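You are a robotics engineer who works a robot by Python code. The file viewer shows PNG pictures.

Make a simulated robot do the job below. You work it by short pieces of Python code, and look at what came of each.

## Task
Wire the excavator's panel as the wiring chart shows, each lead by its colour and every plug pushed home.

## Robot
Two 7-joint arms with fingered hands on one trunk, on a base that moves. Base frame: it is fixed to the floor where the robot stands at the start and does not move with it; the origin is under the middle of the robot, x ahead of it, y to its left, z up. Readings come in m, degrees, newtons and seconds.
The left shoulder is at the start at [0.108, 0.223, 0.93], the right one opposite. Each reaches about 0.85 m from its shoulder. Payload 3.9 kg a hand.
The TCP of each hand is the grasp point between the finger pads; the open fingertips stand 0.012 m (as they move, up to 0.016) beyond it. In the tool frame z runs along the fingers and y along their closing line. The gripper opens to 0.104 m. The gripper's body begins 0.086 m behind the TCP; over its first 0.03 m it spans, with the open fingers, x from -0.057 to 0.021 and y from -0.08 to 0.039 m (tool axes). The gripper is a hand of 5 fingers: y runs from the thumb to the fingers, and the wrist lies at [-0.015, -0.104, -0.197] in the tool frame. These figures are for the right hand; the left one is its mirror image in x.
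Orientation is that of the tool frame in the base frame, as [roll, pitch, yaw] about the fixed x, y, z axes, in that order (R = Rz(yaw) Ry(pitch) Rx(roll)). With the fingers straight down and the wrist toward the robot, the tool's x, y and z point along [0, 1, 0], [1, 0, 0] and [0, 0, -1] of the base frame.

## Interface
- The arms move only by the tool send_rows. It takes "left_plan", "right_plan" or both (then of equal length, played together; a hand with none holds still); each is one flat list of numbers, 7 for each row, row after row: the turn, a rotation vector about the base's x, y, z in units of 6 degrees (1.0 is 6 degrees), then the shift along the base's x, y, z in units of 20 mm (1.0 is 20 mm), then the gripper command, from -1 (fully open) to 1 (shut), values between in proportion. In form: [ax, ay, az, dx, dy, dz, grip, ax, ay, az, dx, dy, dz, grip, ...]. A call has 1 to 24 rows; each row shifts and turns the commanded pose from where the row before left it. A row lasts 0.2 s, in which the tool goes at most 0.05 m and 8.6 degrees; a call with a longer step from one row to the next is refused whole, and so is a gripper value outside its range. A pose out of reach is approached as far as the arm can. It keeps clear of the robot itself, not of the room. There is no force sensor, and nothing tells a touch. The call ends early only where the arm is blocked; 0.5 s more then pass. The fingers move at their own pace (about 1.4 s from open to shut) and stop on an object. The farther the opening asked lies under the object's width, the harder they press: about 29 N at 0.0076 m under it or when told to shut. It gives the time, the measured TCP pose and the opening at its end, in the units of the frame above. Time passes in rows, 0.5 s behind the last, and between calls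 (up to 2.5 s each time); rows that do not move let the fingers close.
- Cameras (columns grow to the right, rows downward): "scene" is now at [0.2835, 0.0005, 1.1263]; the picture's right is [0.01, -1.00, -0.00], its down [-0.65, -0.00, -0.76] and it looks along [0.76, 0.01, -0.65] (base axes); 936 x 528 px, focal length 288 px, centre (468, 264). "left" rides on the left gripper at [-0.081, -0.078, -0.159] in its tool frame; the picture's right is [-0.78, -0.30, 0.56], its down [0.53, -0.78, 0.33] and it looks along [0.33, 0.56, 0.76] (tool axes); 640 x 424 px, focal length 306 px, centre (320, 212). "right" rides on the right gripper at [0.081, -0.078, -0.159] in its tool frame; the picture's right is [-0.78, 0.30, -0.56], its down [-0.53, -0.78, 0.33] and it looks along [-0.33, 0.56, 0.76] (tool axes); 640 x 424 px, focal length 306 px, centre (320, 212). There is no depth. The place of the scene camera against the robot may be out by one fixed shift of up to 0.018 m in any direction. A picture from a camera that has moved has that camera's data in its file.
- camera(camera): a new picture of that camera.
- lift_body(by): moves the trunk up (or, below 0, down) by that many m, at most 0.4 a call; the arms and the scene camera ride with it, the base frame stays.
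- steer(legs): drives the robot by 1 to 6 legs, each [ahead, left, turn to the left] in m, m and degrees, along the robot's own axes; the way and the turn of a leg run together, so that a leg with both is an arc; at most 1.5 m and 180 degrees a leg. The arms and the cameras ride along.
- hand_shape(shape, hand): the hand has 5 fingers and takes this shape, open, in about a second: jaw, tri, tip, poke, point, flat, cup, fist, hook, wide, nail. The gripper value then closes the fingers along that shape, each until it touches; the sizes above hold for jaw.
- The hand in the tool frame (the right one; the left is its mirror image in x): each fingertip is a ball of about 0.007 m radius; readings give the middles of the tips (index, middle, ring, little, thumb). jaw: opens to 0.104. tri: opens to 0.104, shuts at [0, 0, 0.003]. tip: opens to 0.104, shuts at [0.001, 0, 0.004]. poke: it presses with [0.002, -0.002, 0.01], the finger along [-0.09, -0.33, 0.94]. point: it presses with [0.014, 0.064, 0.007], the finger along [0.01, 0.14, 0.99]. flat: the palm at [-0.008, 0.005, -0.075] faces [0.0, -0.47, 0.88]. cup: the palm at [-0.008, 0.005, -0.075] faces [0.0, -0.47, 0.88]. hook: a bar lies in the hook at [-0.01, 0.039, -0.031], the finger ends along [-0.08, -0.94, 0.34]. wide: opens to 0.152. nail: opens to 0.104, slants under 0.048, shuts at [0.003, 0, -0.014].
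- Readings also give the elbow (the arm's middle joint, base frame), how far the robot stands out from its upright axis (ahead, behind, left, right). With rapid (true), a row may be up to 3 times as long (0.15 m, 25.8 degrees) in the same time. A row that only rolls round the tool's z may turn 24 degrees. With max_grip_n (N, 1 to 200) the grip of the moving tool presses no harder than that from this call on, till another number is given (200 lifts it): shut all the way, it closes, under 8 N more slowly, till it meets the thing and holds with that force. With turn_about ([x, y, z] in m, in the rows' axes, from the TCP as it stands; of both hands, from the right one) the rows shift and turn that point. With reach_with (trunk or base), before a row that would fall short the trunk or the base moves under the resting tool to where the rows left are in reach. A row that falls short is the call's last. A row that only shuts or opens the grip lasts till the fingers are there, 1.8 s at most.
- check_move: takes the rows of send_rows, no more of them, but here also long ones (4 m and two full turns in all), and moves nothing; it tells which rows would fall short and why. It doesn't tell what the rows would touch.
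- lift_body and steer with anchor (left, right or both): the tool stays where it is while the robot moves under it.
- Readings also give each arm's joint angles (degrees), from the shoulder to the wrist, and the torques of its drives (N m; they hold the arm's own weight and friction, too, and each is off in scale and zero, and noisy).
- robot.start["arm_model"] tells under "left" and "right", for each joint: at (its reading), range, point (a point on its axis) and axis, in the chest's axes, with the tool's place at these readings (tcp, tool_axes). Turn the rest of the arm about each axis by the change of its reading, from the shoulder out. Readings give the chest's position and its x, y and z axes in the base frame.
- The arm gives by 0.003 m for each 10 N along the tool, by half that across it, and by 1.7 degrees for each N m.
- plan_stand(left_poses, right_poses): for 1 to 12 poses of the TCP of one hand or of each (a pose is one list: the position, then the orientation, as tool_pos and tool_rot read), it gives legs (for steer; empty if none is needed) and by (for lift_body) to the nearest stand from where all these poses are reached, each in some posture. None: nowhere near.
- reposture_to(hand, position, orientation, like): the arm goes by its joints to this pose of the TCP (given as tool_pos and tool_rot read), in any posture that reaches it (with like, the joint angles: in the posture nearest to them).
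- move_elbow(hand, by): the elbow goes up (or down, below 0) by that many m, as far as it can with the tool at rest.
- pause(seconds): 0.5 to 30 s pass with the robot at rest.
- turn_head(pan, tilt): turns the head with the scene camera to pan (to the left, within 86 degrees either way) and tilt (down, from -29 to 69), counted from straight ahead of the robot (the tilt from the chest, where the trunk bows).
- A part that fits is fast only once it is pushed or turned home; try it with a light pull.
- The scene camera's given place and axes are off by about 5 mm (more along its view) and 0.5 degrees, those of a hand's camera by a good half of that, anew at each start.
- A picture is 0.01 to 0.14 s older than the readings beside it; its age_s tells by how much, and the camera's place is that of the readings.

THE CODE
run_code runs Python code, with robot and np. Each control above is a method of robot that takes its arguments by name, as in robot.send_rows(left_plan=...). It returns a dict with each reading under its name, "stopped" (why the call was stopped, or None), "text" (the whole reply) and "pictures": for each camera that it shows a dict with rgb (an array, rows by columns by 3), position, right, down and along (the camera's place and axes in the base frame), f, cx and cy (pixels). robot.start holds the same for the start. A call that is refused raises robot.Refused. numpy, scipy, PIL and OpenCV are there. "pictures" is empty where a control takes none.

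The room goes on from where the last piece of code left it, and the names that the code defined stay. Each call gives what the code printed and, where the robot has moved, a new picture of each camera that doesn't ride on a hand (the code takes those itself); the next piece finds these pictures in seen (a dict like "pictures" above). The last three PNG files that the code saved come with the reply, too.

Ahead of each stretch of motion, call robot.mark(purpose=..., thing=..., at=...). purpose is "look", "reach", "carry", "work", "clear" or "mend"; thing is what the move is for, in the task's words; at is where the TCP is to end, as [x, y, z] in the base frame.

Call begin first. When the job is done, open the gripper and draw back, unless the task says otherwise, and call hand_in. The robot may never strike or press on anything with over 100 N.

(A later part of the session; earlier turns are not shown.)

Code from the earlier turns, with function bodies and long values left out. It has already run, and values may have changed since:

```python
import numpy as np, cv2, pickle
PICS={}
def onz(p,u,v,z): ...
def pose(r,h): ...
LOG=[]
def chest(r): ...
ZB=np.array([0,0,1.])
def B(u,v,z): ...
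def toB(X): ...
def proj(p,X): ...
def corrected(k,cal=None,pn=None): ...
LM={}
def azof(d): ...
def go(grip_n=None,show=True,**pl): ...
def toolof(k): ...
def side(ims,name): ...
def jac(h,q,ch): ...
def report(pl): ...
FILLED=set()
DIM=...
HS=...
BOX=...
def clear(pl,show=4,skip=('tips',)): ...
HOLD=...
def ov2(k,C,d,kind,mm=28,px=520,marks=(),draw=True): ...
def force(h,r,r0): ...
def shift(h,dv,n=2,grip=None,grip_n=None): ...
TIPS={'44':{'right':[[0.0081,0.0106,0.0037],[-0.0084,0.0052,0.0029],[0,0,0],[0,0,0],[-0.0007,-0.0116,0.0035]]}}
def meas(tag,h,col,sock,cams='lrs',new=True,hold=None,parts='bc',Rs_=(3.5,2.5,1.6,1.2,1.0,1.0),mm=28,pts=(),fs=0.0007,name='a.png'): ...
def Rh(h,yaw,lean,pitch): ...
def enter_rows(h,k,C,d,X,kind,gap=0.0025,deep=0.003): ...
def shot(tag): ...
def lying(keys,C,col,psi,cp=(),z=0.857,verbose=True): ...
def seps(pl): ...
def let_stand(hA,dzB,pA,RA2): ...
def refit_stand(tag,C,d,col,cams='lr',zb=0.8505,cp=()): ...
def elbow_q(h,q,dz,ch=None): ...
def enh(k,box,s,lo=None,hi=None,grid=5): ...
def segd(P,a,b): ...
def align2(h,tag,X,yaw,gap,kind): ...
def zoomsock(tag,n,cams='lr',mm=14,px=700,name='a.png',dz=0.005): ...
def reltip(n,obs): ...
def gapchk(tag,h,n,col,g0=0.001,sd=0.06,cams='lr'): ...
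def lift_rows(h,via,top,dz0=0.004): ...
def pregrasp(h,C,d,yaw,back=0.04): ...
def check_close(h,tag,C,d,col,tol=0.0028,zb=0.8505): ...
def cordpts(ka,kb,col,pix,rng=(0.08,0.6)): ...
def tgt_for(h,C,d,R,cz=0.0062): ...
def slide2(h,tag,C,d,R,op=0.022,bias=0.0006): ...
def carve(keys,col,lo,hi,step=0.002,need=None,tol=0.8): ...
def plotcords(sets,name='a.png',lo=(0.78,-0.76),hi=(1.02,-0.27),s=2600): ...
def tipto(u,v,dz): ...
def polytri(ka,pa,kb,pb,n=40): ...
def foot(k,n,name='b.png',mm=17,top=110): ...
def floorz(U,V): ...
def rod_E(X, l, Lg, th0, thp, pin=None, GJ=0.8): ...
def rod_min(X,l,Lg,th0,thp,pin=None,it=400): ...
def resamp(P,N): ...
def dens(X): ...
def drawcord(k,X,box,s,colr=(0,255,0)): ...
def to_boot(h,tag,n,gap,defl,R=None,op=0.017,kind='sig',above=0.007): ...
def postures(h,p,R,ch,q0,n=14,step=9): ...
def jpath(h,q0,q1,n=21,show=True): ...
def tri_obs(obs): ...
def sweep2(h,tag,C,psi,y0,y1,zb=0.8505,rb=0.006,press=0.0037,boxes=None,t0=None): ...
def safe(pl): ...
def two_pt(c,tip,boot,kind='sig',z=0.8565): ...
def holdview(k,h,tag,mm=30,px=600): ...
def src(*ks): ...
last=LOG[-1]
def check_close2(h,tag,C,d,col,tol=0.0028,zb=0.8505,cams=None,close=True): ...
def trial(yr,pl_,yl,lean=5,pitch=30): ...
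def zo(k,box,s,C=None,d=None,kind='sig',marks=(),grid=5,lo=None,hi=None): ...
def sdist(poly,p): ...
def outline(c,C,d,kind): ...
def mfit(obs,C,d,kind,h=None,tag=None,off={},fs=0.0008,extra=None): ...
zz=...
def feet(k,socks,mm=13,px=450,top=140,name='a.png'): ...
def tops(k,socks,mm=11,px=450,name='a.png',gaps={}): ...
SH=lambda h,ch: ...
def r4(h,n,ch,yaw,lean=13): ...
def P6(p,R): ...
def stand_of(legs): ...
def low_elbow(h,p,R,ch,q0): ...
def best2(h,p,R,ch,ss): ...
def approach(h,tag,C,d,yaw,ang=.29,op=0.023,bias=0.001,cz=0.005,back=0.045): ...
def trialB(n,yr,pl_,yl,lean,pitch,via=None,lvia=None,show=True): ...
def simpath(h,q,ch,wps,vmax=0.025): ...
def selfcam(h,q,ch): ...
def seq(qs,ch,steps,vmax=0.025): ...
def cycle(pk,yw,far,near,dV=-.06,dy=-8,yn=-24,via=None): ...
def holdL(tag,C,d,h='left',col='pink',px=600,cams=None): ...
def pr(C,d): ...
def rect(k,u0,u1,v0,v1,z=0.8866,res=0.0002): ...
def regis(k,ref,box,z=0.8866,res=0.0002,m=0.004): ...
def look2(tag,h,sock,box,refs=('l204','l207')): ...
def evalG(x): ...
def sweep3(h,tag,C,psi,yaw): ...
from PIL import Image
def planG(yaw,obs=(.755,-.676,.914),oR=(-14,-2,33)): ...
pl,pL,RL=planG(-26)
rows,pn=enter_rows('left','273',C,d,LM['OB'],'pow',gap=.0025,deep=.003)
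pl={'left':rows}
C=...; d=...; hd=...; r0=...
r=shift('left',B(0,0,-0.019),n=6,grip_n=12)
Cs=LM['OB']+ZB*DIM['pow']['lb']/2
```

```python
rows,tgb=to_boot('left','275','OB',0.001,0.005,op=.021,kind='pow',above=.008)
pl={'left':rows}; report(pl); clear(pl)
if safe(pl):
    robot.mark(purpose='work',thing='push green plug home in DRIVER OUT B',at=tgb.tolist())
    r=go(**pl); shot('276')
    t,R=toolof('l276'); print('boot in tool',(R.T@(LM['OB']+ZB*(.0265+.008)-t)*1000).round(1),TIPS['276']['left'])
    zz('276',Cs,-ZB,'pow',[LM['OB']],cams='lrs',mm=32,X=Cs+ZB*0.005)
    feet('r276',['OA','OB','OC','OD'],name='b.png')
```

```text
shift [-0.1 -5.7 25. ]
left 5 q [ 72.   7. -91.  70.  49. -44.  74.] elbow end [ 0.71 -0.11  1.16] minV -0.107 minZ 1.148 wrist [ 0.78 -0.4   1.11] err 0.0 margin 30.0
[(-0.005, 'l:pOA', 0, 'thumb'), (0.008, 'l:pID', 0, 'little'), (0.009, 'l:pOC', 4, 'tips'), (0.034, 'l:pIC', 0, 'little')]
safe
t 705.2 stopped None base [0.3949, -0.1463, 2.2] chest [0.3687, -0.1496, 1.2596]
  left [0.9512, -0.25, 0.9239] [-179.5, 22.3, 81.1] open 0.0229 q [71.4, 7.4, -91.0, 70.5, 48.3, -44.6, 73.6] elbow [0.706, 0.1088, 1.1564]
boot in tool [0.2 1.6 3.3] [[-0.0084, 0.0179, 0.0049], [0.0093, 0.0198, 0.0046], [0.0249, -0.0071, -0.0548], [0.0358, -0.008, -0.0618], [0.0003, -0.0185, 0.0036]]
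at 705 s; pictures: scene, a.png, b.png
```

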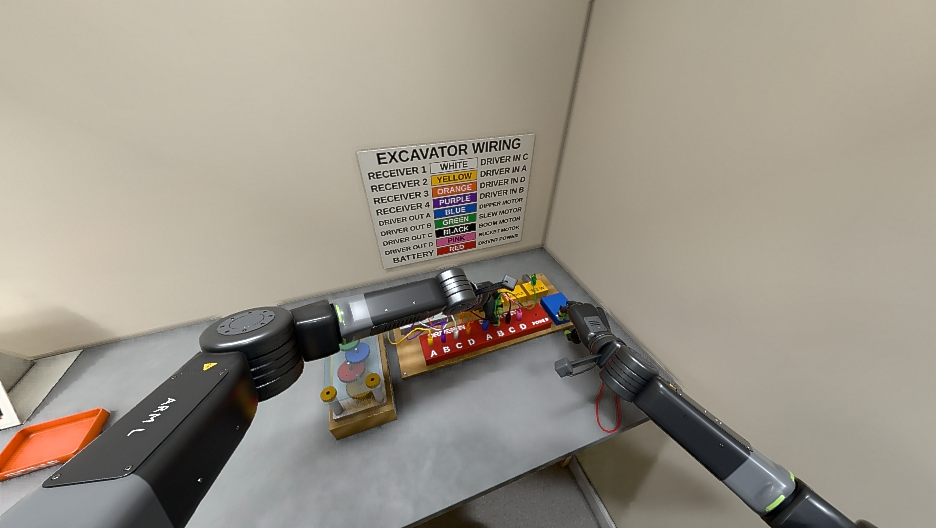

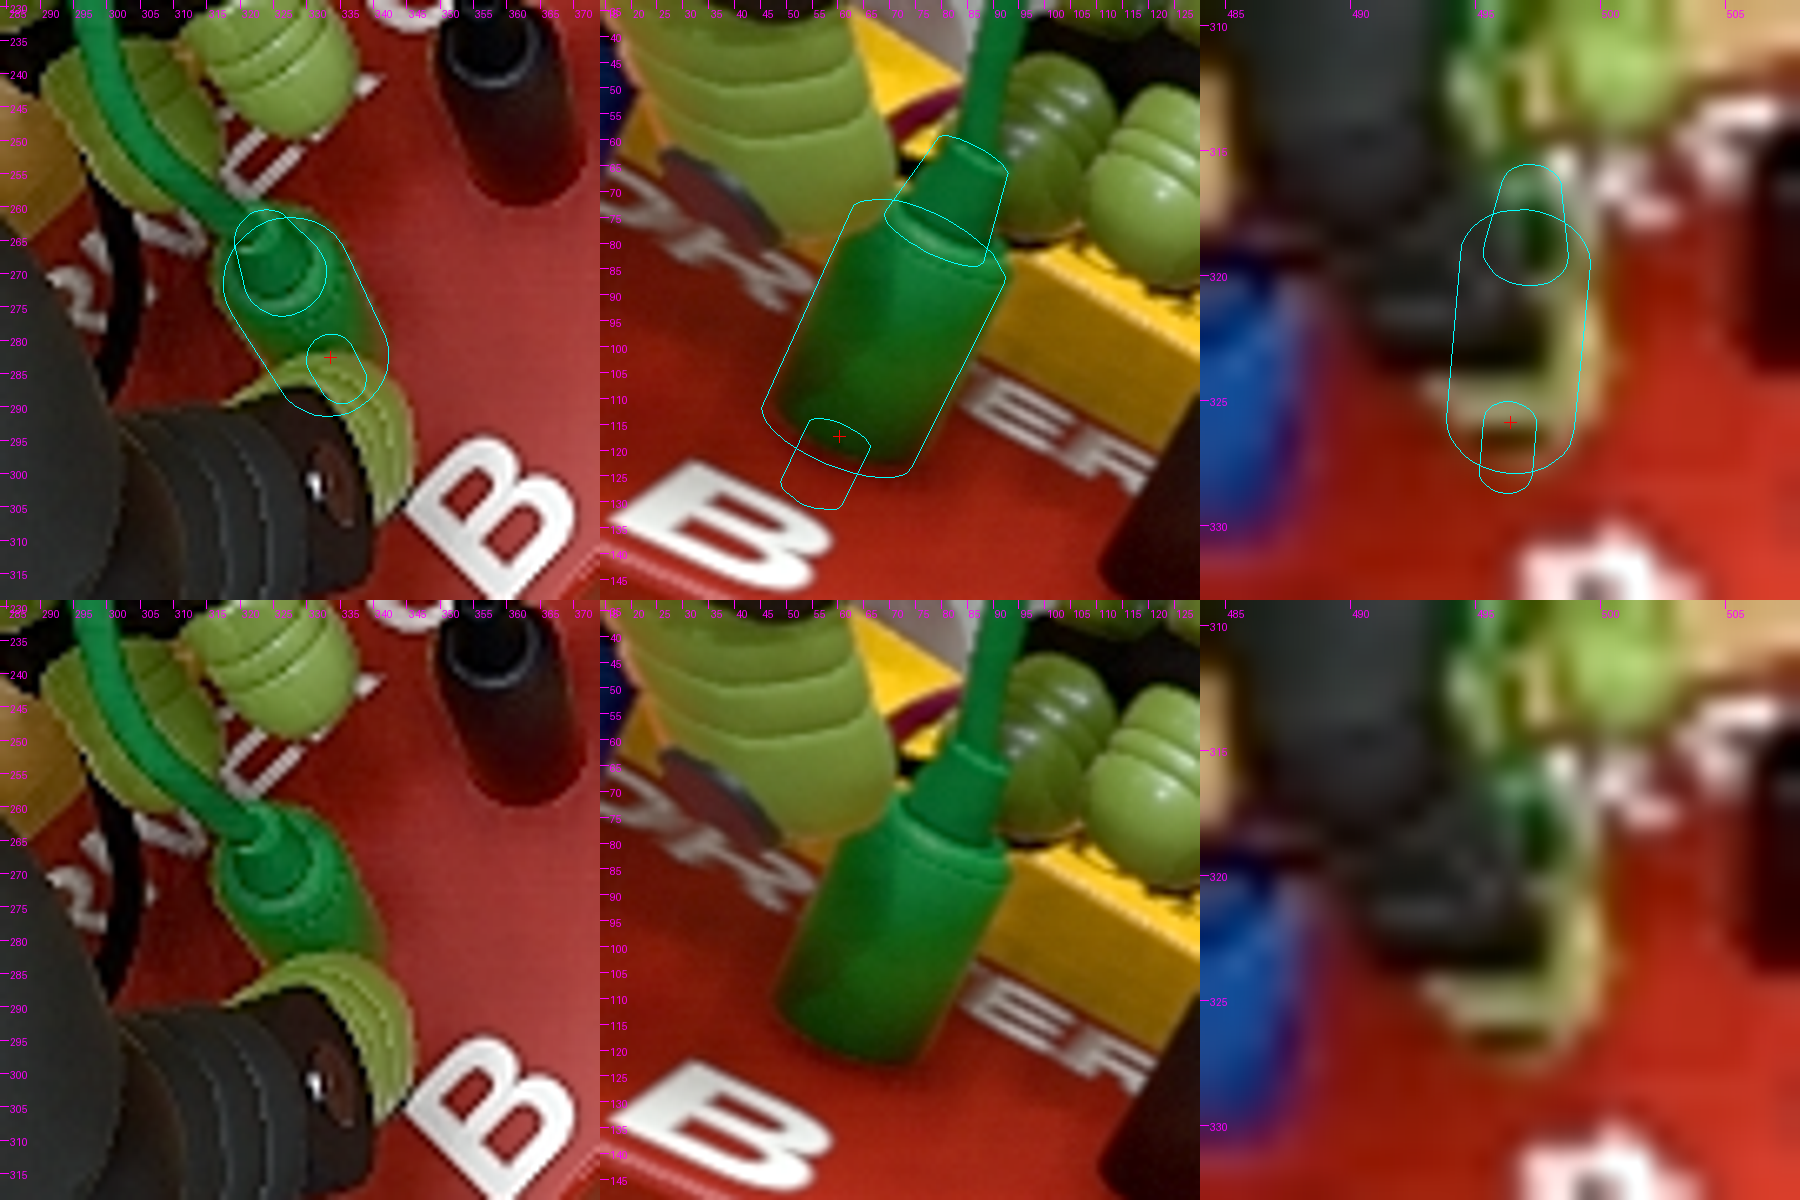

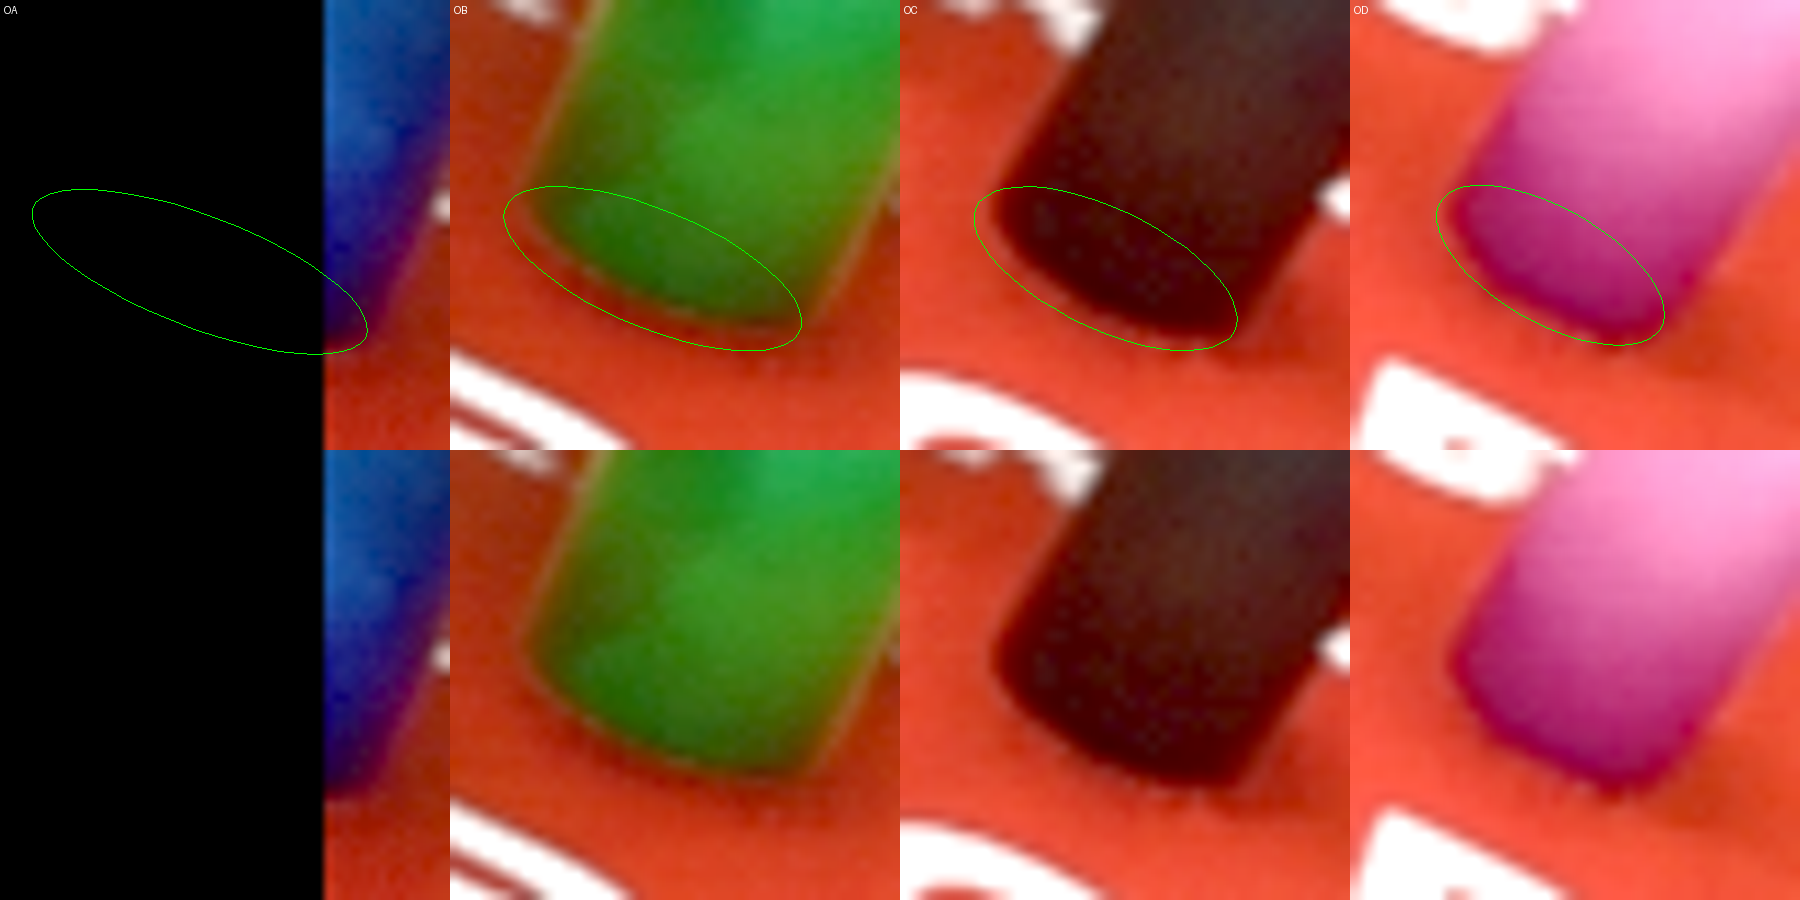

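```python
r0=last
rows=np.zeros((6,7)); rows[:,6]=1; rows[1:,5]=-0.016/0.02/5
r=go(grip_n=8,left=rows); print(force('left',r,r0)[0],((toB(pose(r,'left')[0])-toB(pose(r0,'left')[0]))*1000).round(1),np.array(r['left_fingertips'])[[0,1,4]].tolist())
shot('277')
zz('277',Cs,-ZB,'pow',[LM['OB']],cams='lrs',mm=32,X=Cs+ZB*0.005)
feet('r277',['OB','OC','OD'],name='b.png')
```

```text
t 707.6 stopped None base [0.3949, -0.1463, 2.2] chest [0.3672, -0.1491, 1.2605]
  left [0.9535, -0.2512, 0.9186] [179.7, 22.8, 80.9] open 0.0002 q [71.2, 6.9, -92.1, 69.2, 48.0, -42.7, 74.0] elbow [0.7046, 0.1104, 1.1541]
[-1.1  5.7 18.5] [ 1.8 -1.8 -5.3] [[-0.0079, 0.0015, 0.004], [0.0073, 0.0096, 0.0043], [-0.0015, -0.0092, 0.003]]
at 708 s; pictures: scene, a.png, b.png
```

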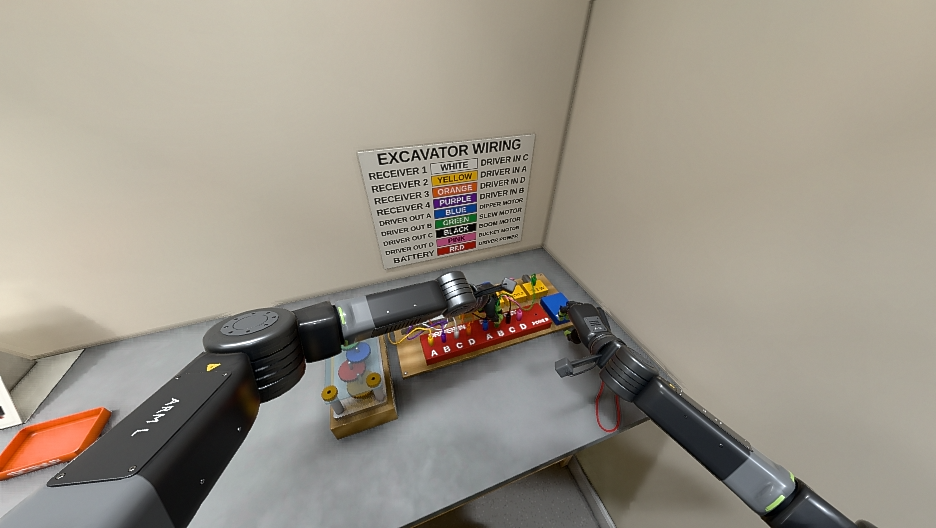

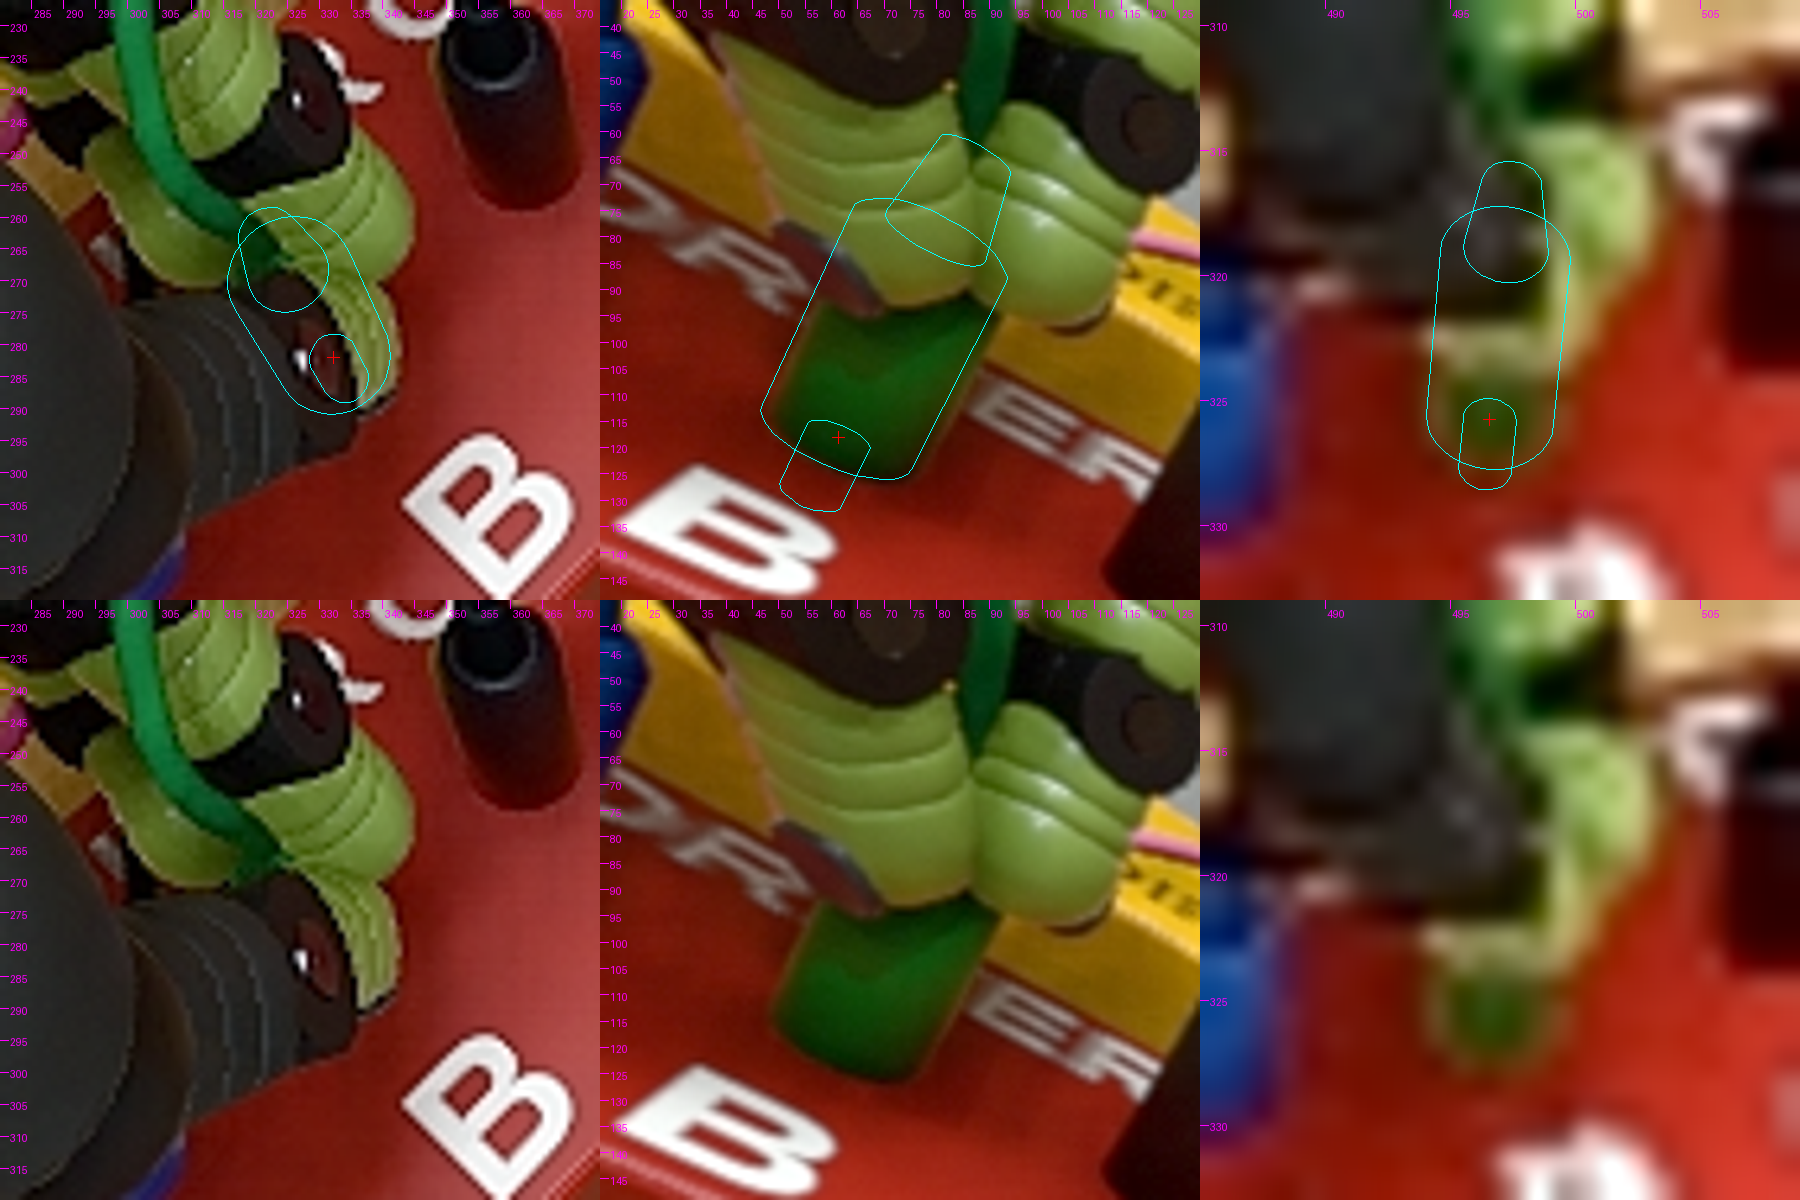

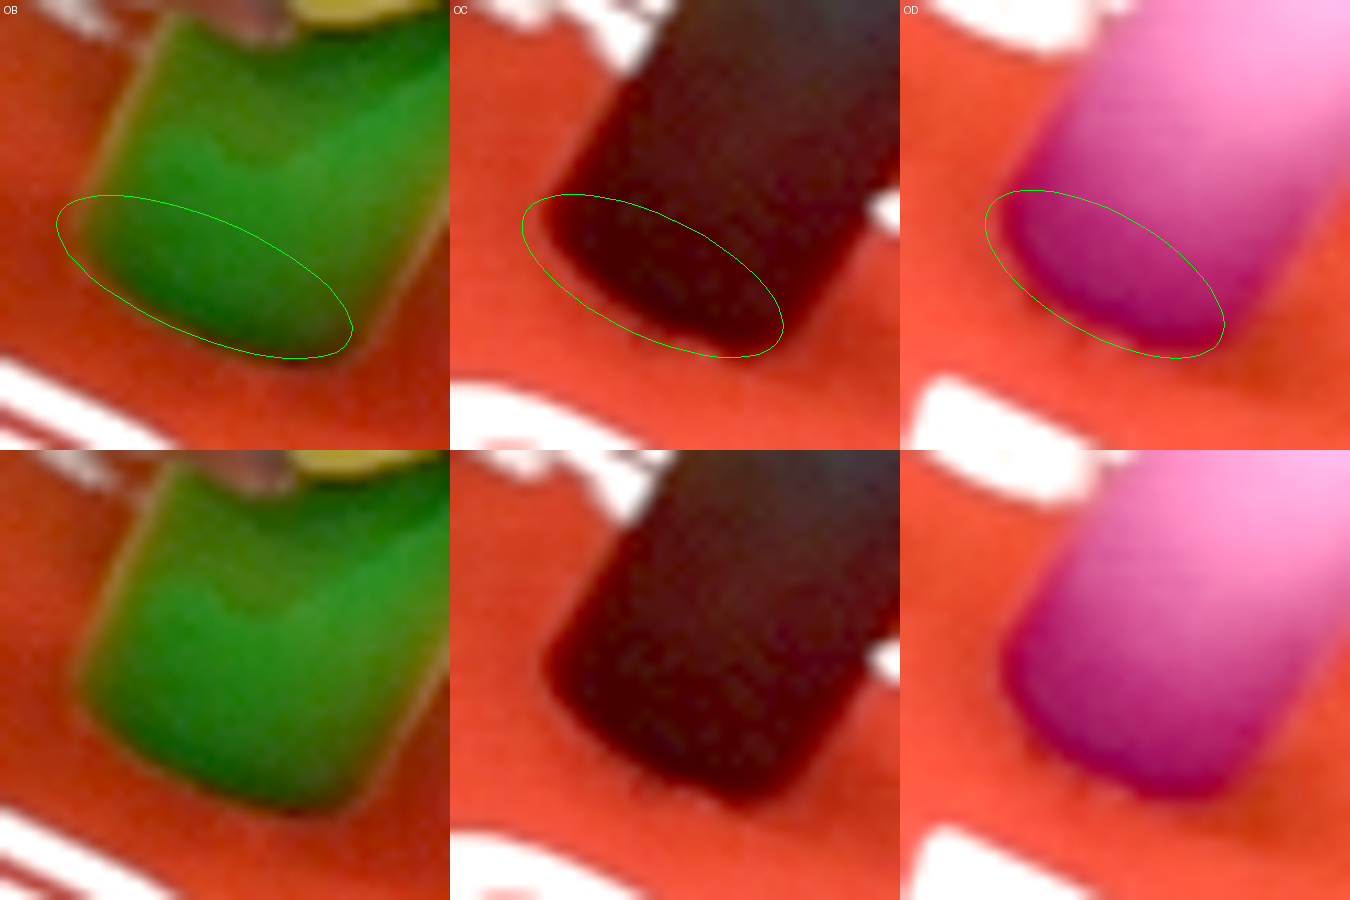

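```python
r=shift('left',ZB*0.0155,n=4); print(force('left',r,r0)[0])
shot('278')
feet('r278',['OB','OC','OD'],name='b.png')
Image.fromarray(np.hstack([PICS['l278']['rgb'],PICS['r278']['rgb']])).save('a.png')
```

```text
t 708.9 stopped None base [0.3949, -0.1464, 2.2] chest [0.37, -0.1503, 1.2611]
 moved mm [-1.5  1.6  4. ] asked [ 0.   0.  15.5] F (array([  3.2,  -8.1, -22.2]), array([10.19,  0.3 ,  6.78,  2.4 , -0.57,  1.49,  0.37])) open 0.0002 [[-0.0079, 0.0015, 0.004], [0.0091, 0.0105, 0.0053], [0.0003, -0.007, 0.0038]]
[ 2.3 -2.5 -3.7]
at 709 s; pictures: scene, b.png, a.png
```

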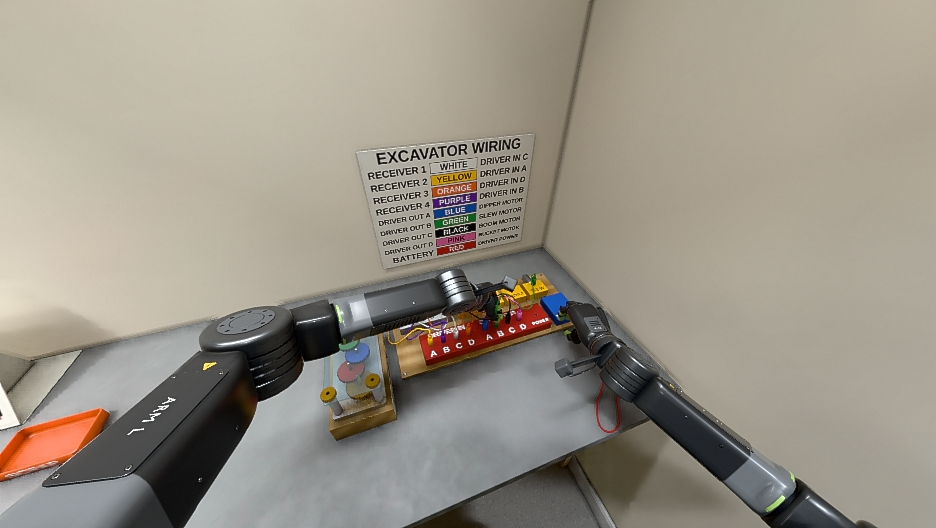

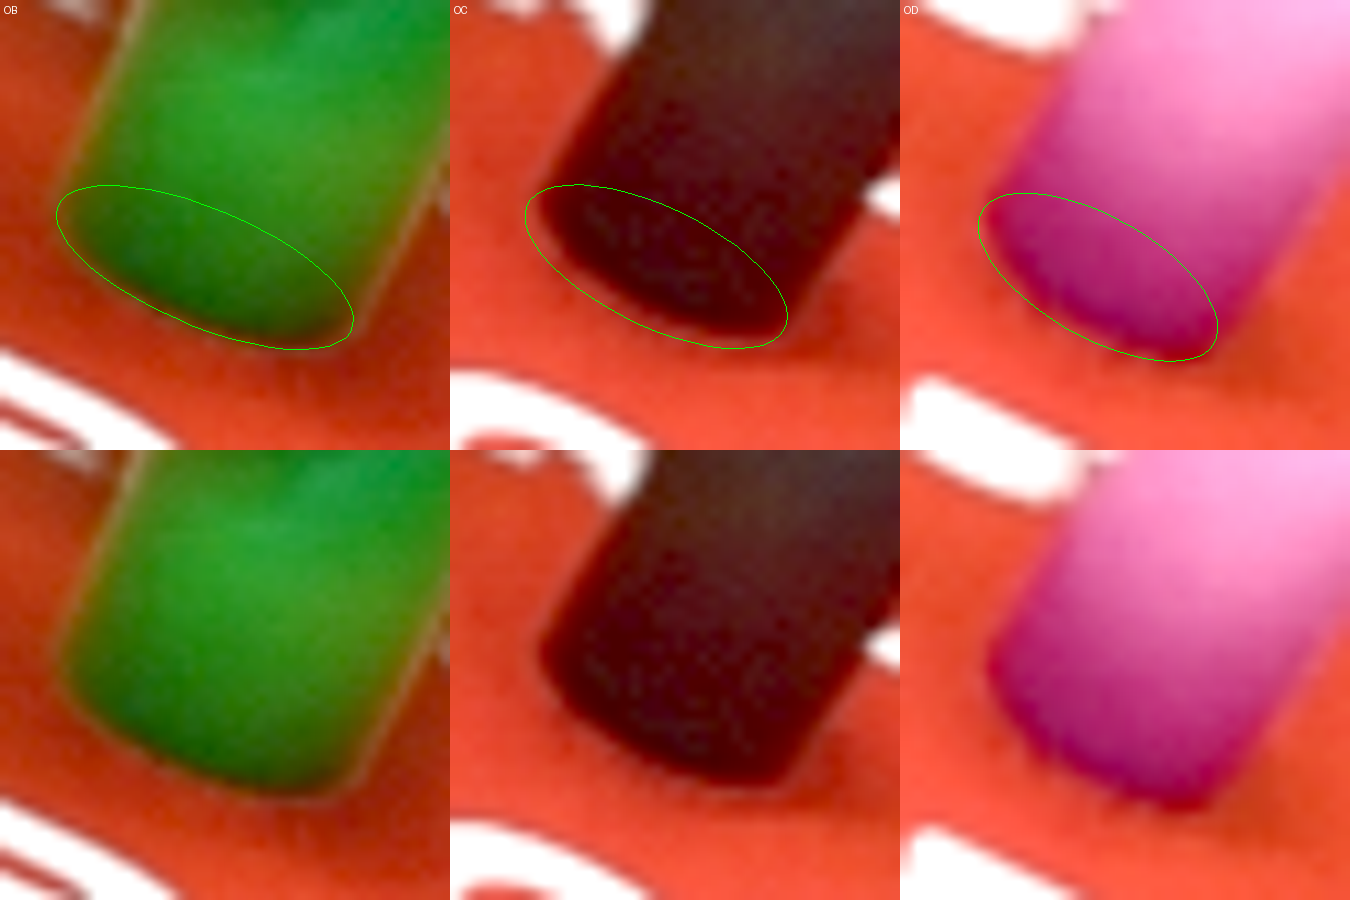

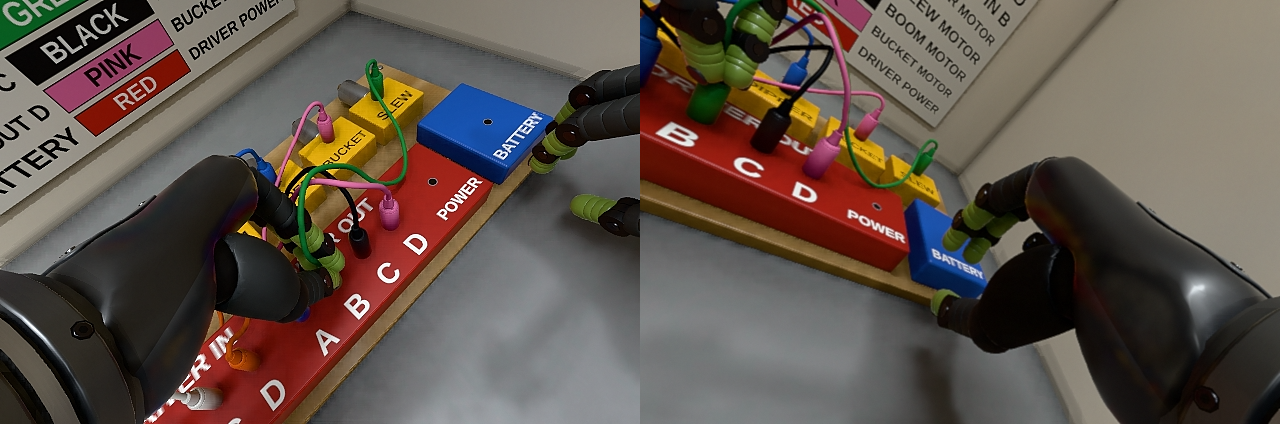

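```python
X=B(.66,-.755,.857)
for k in [k for k in PICS if k[1:4].isdigit() and int(k[1:4])>=200]:
    try:
        c=corrected(k); v=X-c['position']
        if v@c['along']>0.05:
            u=proj(c,X); H,W=PICS[k]['rgb'].shape[:2]
            if 20<u[0]<W-20 and 20<u[1]<H-20 and k[0]!='s': print(k,u.round(),np.linalg.norm(v).round(3))
    except Exception as e: pass
side([zo('s266',(585,340,635,440),8,grid=5),zo('s255',(595,342,630,377),20,grid=2)],'a.png')
```

```text
l215 [596.  98.] 0.624
l216 [596.  98.] 0.625
l247 [577. 125.] 0.595
l248 [578. 125.] 0.595
at 709 s; pictures: a.png
```

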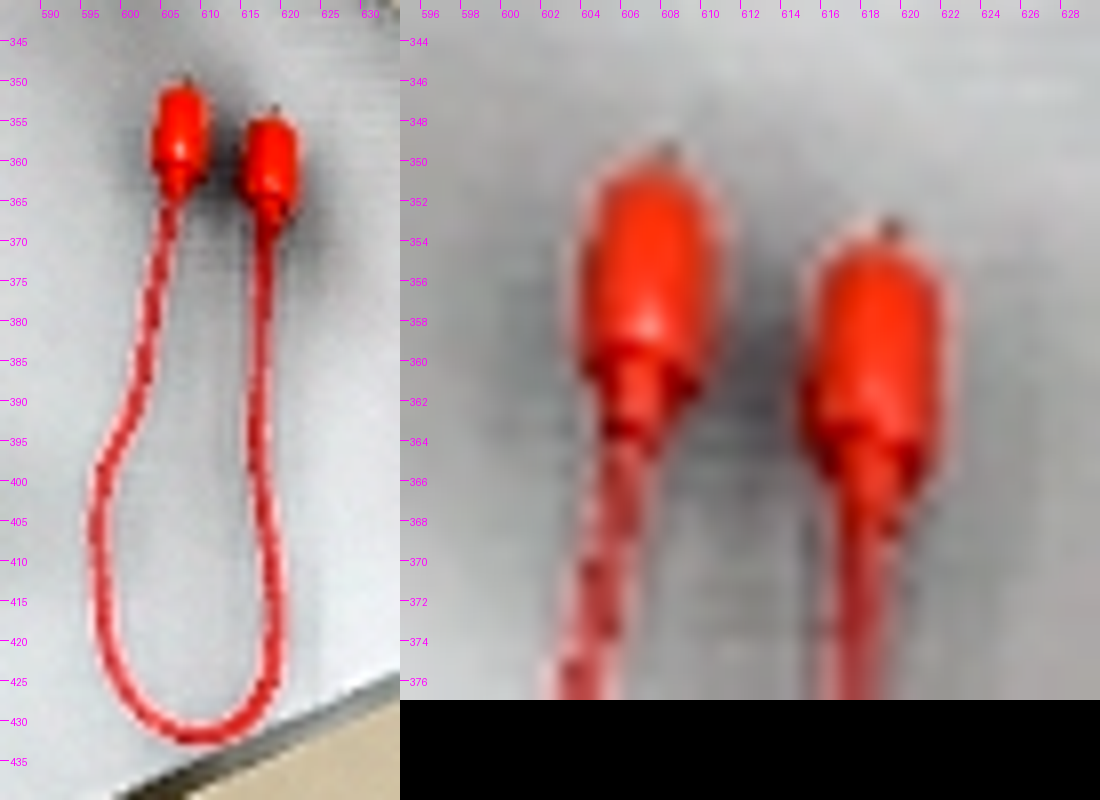

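```python
c=corrected('s255')
E1=two_pt(c,(608.3,349.3),(606.0,364.7),'pow',.857); E2=two_pt(c,(619.5,353.0),(618.1,368.8),'pow',.857)
RED=[]
for E in (E1,E2):
    C,d=lying(['s255','s266','s265','l215','l247'],E[0],'red',azof(E[1])); RED.append((C,d)); print(toB(C).round(4),azof(d))
c=corrected('s266')
for p in [(605.5,368),(603.5,382),(601.5,392),(598,399),(597,408),(598,421),(603,430),(610,432),(617,428),(619,418),(617.5,400),(617.3,385),(618,372)]:
    print(p,toB(onz(c,*p,.8525)).round(3))
side([ov2(k,RED[0][0],RED[0][1],'pow',mm=50,px=500) for k in ['s255','l215','l247']],'a.png')
for k in ('wallR','wallB','bench','panel','gear'): print(k,BOX[k])
# the steps used for the pink and green picks
for i,x in enumerate(LOG):
    if 640<x['t']<673:
        print(i,x['t'],'L',toB(np.array(x['left_tool_pos'])).round(3),np.round(x['left_tool_rot']),x['left_opening'],'R',toB(np.array(x['right_tool_pos'])).round(3),np.round(x['right_tool_rot']),x['right_opening'])
```

```text
length 0.0484 0.0455
length 0.0481 0.0455
fit n [47, 40, 47, 46, 46] rms 0.41 C [ 0.6723 -0.7508  0.8567] d [ 0.696 -0.718  0.006] sd mm [0.28 0.28 0.44] deg [0.4 0.9]
[ 0.6723 -0.7508  0.8567] -45.88199202844237
fit n [41, 41, 44, 46, 46] rms 0.45 C [ 0.6539 -0.7697  0.8561] d [ 0.704 -0.71   0.013] sd mm [0.29 0.35 0.53] deg [0.4 0.9]
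[ 0.6539 -0.7697  0.8561] -45.276022283871015
(605.5, 368) [ 0.651 -0.729  0.852]
(603.5, 382) [ 0.624 -0.7    0.852]
(601.5, 392) [ 0.607 -0.679  0.852]
(598, 399) [ 0.597 -0.661  0.852]
(597, 408) [ 0.582 -0.646  0.852]
(598, 421) [ 0.56  -0.63   0.853]
(603, 430) [ 0.542 -0.627  0.852]
(610, 432) [ 0.534 -0.638  0.852]
(617, 428) [ 0.535 -0.656  0.852]
(619, 418) [ 0.549 -0.675  0.852]
(617.5, 400) [ 0.58  -0.699  0.852]
(617.3, 385) [ 0.608 -0.724  0.852]
(618, 372) [ 0.633 -0.749  0.852]
wallR ([-2, -2, 0], [2, -0.842, 3])
wallB ([1.135, -2, 0], [2, 2, 3])
bench ([0.535, -2, 0.81], [2, 2, 0.852])
panel ([0.795, -0.755, 0.85], [0.99, -0.29, 0.8865])
gear ([0.722, -0.236, 0.85], [0.93, -0.13, 0.987])
261 643.1 L [ 0.645 -0.349  0.971] [-180.    0.   76.] 0.0043 R [ 0.754 -0.743  0.915] [147.   2.  92.] 0.0245
262 649.3 L [ 0.686 -0.424  1.198] [180.  -0.  75.] 0.0048 R [ 0.724 -0.49   0.897] [176. -14. 103.] 0.0245
263 652.5 L [ 0.686 -0.423  1.199] [180.  -0.  75.] 0.0039 R [ 0.708 -0.364  0.878] [-178.  -13.   87.] 0.0245
264 654.2 L [ 0.686 -0.423  1.199] [180.  -0.  75.] 0.0039 R [ 0.709 -0.365  0.878] [-178.  -13.   87.] 0.0072
265 658.6 L [ 0.692 -0.387  0.875] [-180.    0.   59.] 0.0048 R [ 0.718 -0.53   1.039] [170. -14. 102.] 0.0077
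266 662.7 L [ 0.682 -0.37   0.9  ] [178.   3.  82.] 0.0291 R [ 0.704 -0.519  1.143] [169. -14. 102.] 0.0061
267 668.6 L [ 0.699 -0.419  0.887] [178.   9. 107.] 0.0264 R [ 0.703 -0.519  1.143] [169. -14. 102.] 0.0065
268 671.6 L [ 0.699 -0.419  0.887] [178.   9. 107.] 0.0264 R [ 0.703 -0.519  1.144] [169. -14. 102.] 0.0056
at 709 s; pictures: a.png
```

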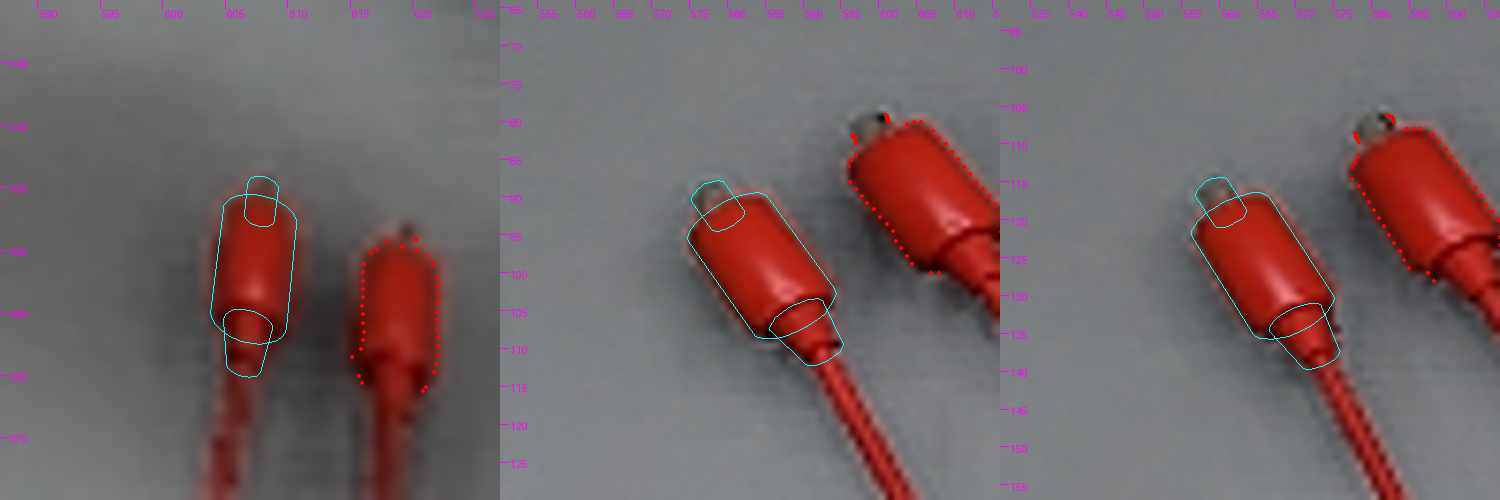

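```python
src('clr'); print(np.c_[HS]); 
ch=chest(last); qs={h:np.array(last[h+'_joint angles'],float) for h in('left','right')}
print('shoulder',toB(jac('right',qs['right'],ch)[3][1]).round(3))
C1=RED[0][0]
for yaw in (0,15,30,44):
  for lean in (0,-12):
    Rr=Rh('right',yaw,lean,0)
    seq(qs,ch,[(f'yaw {yaw} lean {lean}',None,[(B(.71,-.71,.925),Rh('right',(yaw-14)/2,lean/2,14),None),(C1+ZB*0.03,Rr,None),(C1+ZB*0.002,Rr,None)])])
```

```text
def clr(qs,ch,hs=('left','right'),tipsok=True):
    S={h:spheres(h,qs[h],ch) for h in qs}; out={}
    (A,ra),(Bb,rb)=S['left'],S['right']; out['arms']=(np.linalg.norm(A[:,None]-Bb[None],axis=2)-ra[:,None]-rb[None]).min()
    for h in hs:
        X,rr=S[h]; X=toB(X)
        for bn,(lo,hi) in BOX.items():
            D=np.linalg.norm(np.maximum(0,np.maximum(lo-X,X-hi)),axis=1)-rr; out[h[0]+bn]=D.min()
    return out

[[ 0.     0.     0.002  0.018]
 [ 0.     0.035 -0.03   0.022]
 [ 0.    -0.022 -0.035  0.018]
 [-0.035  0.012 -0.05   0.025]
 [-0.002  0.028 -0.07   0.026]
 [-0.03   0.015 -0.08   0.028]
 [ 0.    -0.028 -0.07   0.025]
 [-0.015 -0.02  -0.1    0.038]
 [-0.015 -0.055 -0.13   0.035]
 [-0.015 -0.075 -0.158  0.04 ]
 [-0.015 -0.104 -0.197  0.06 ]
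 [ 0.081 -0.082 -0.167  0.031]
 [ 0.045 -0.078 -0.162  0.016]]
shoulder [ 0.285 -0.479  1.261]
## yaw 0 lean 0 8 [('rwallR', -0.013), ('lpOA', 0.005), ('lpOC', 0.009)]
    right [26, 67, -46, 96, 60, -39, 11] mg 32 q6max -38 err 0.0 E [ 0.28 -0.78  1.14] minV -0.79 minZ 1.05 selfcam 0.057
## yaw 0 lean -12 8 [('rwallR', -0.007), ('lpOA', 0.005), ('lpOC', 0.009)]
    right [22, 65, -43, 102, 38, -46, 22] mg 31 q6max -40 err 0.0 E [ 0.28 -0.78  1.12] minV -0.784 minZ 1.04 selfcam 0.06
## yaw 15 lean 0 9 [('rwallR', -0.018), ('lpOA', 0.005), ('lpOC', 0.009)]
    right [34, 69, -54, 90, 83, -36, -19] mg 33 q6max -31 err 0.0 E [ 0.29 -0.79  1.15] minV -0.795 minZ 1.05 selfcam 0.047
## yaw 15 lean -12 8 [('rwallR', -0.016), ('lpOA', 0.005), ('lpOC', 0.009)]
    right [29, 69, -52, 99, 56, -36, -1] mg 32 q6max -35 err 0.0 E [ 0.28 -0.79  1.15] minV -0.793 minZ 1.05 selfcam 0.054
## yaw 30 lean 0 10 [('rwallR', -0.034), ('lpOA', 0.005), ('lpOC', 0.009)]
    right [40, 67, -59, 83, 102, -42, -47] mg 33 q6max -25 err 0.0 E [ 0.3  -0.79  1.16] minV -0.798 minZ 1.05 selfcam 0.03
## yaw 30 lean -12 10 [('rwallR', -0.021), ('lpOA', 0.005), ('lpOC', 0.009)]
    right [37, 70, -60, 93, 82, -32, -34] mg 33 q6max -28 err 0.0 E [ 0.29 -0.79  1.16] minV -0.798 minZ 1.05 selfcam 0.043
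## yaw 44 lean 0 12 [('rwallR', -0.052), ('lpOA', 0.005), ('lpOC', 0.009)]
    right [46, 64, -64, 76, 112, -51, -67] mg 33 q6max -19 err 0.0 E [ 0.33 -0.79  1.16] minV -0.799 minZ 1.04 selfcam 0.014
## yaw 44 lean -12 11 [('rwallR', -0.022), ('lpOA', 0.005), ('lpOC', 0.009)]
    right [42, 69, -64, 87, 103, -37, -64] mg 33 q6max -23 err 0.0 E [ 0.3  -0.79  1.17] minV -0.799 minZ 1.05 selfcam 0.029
at 709 s; pictures: none, as the robot has not moved
```

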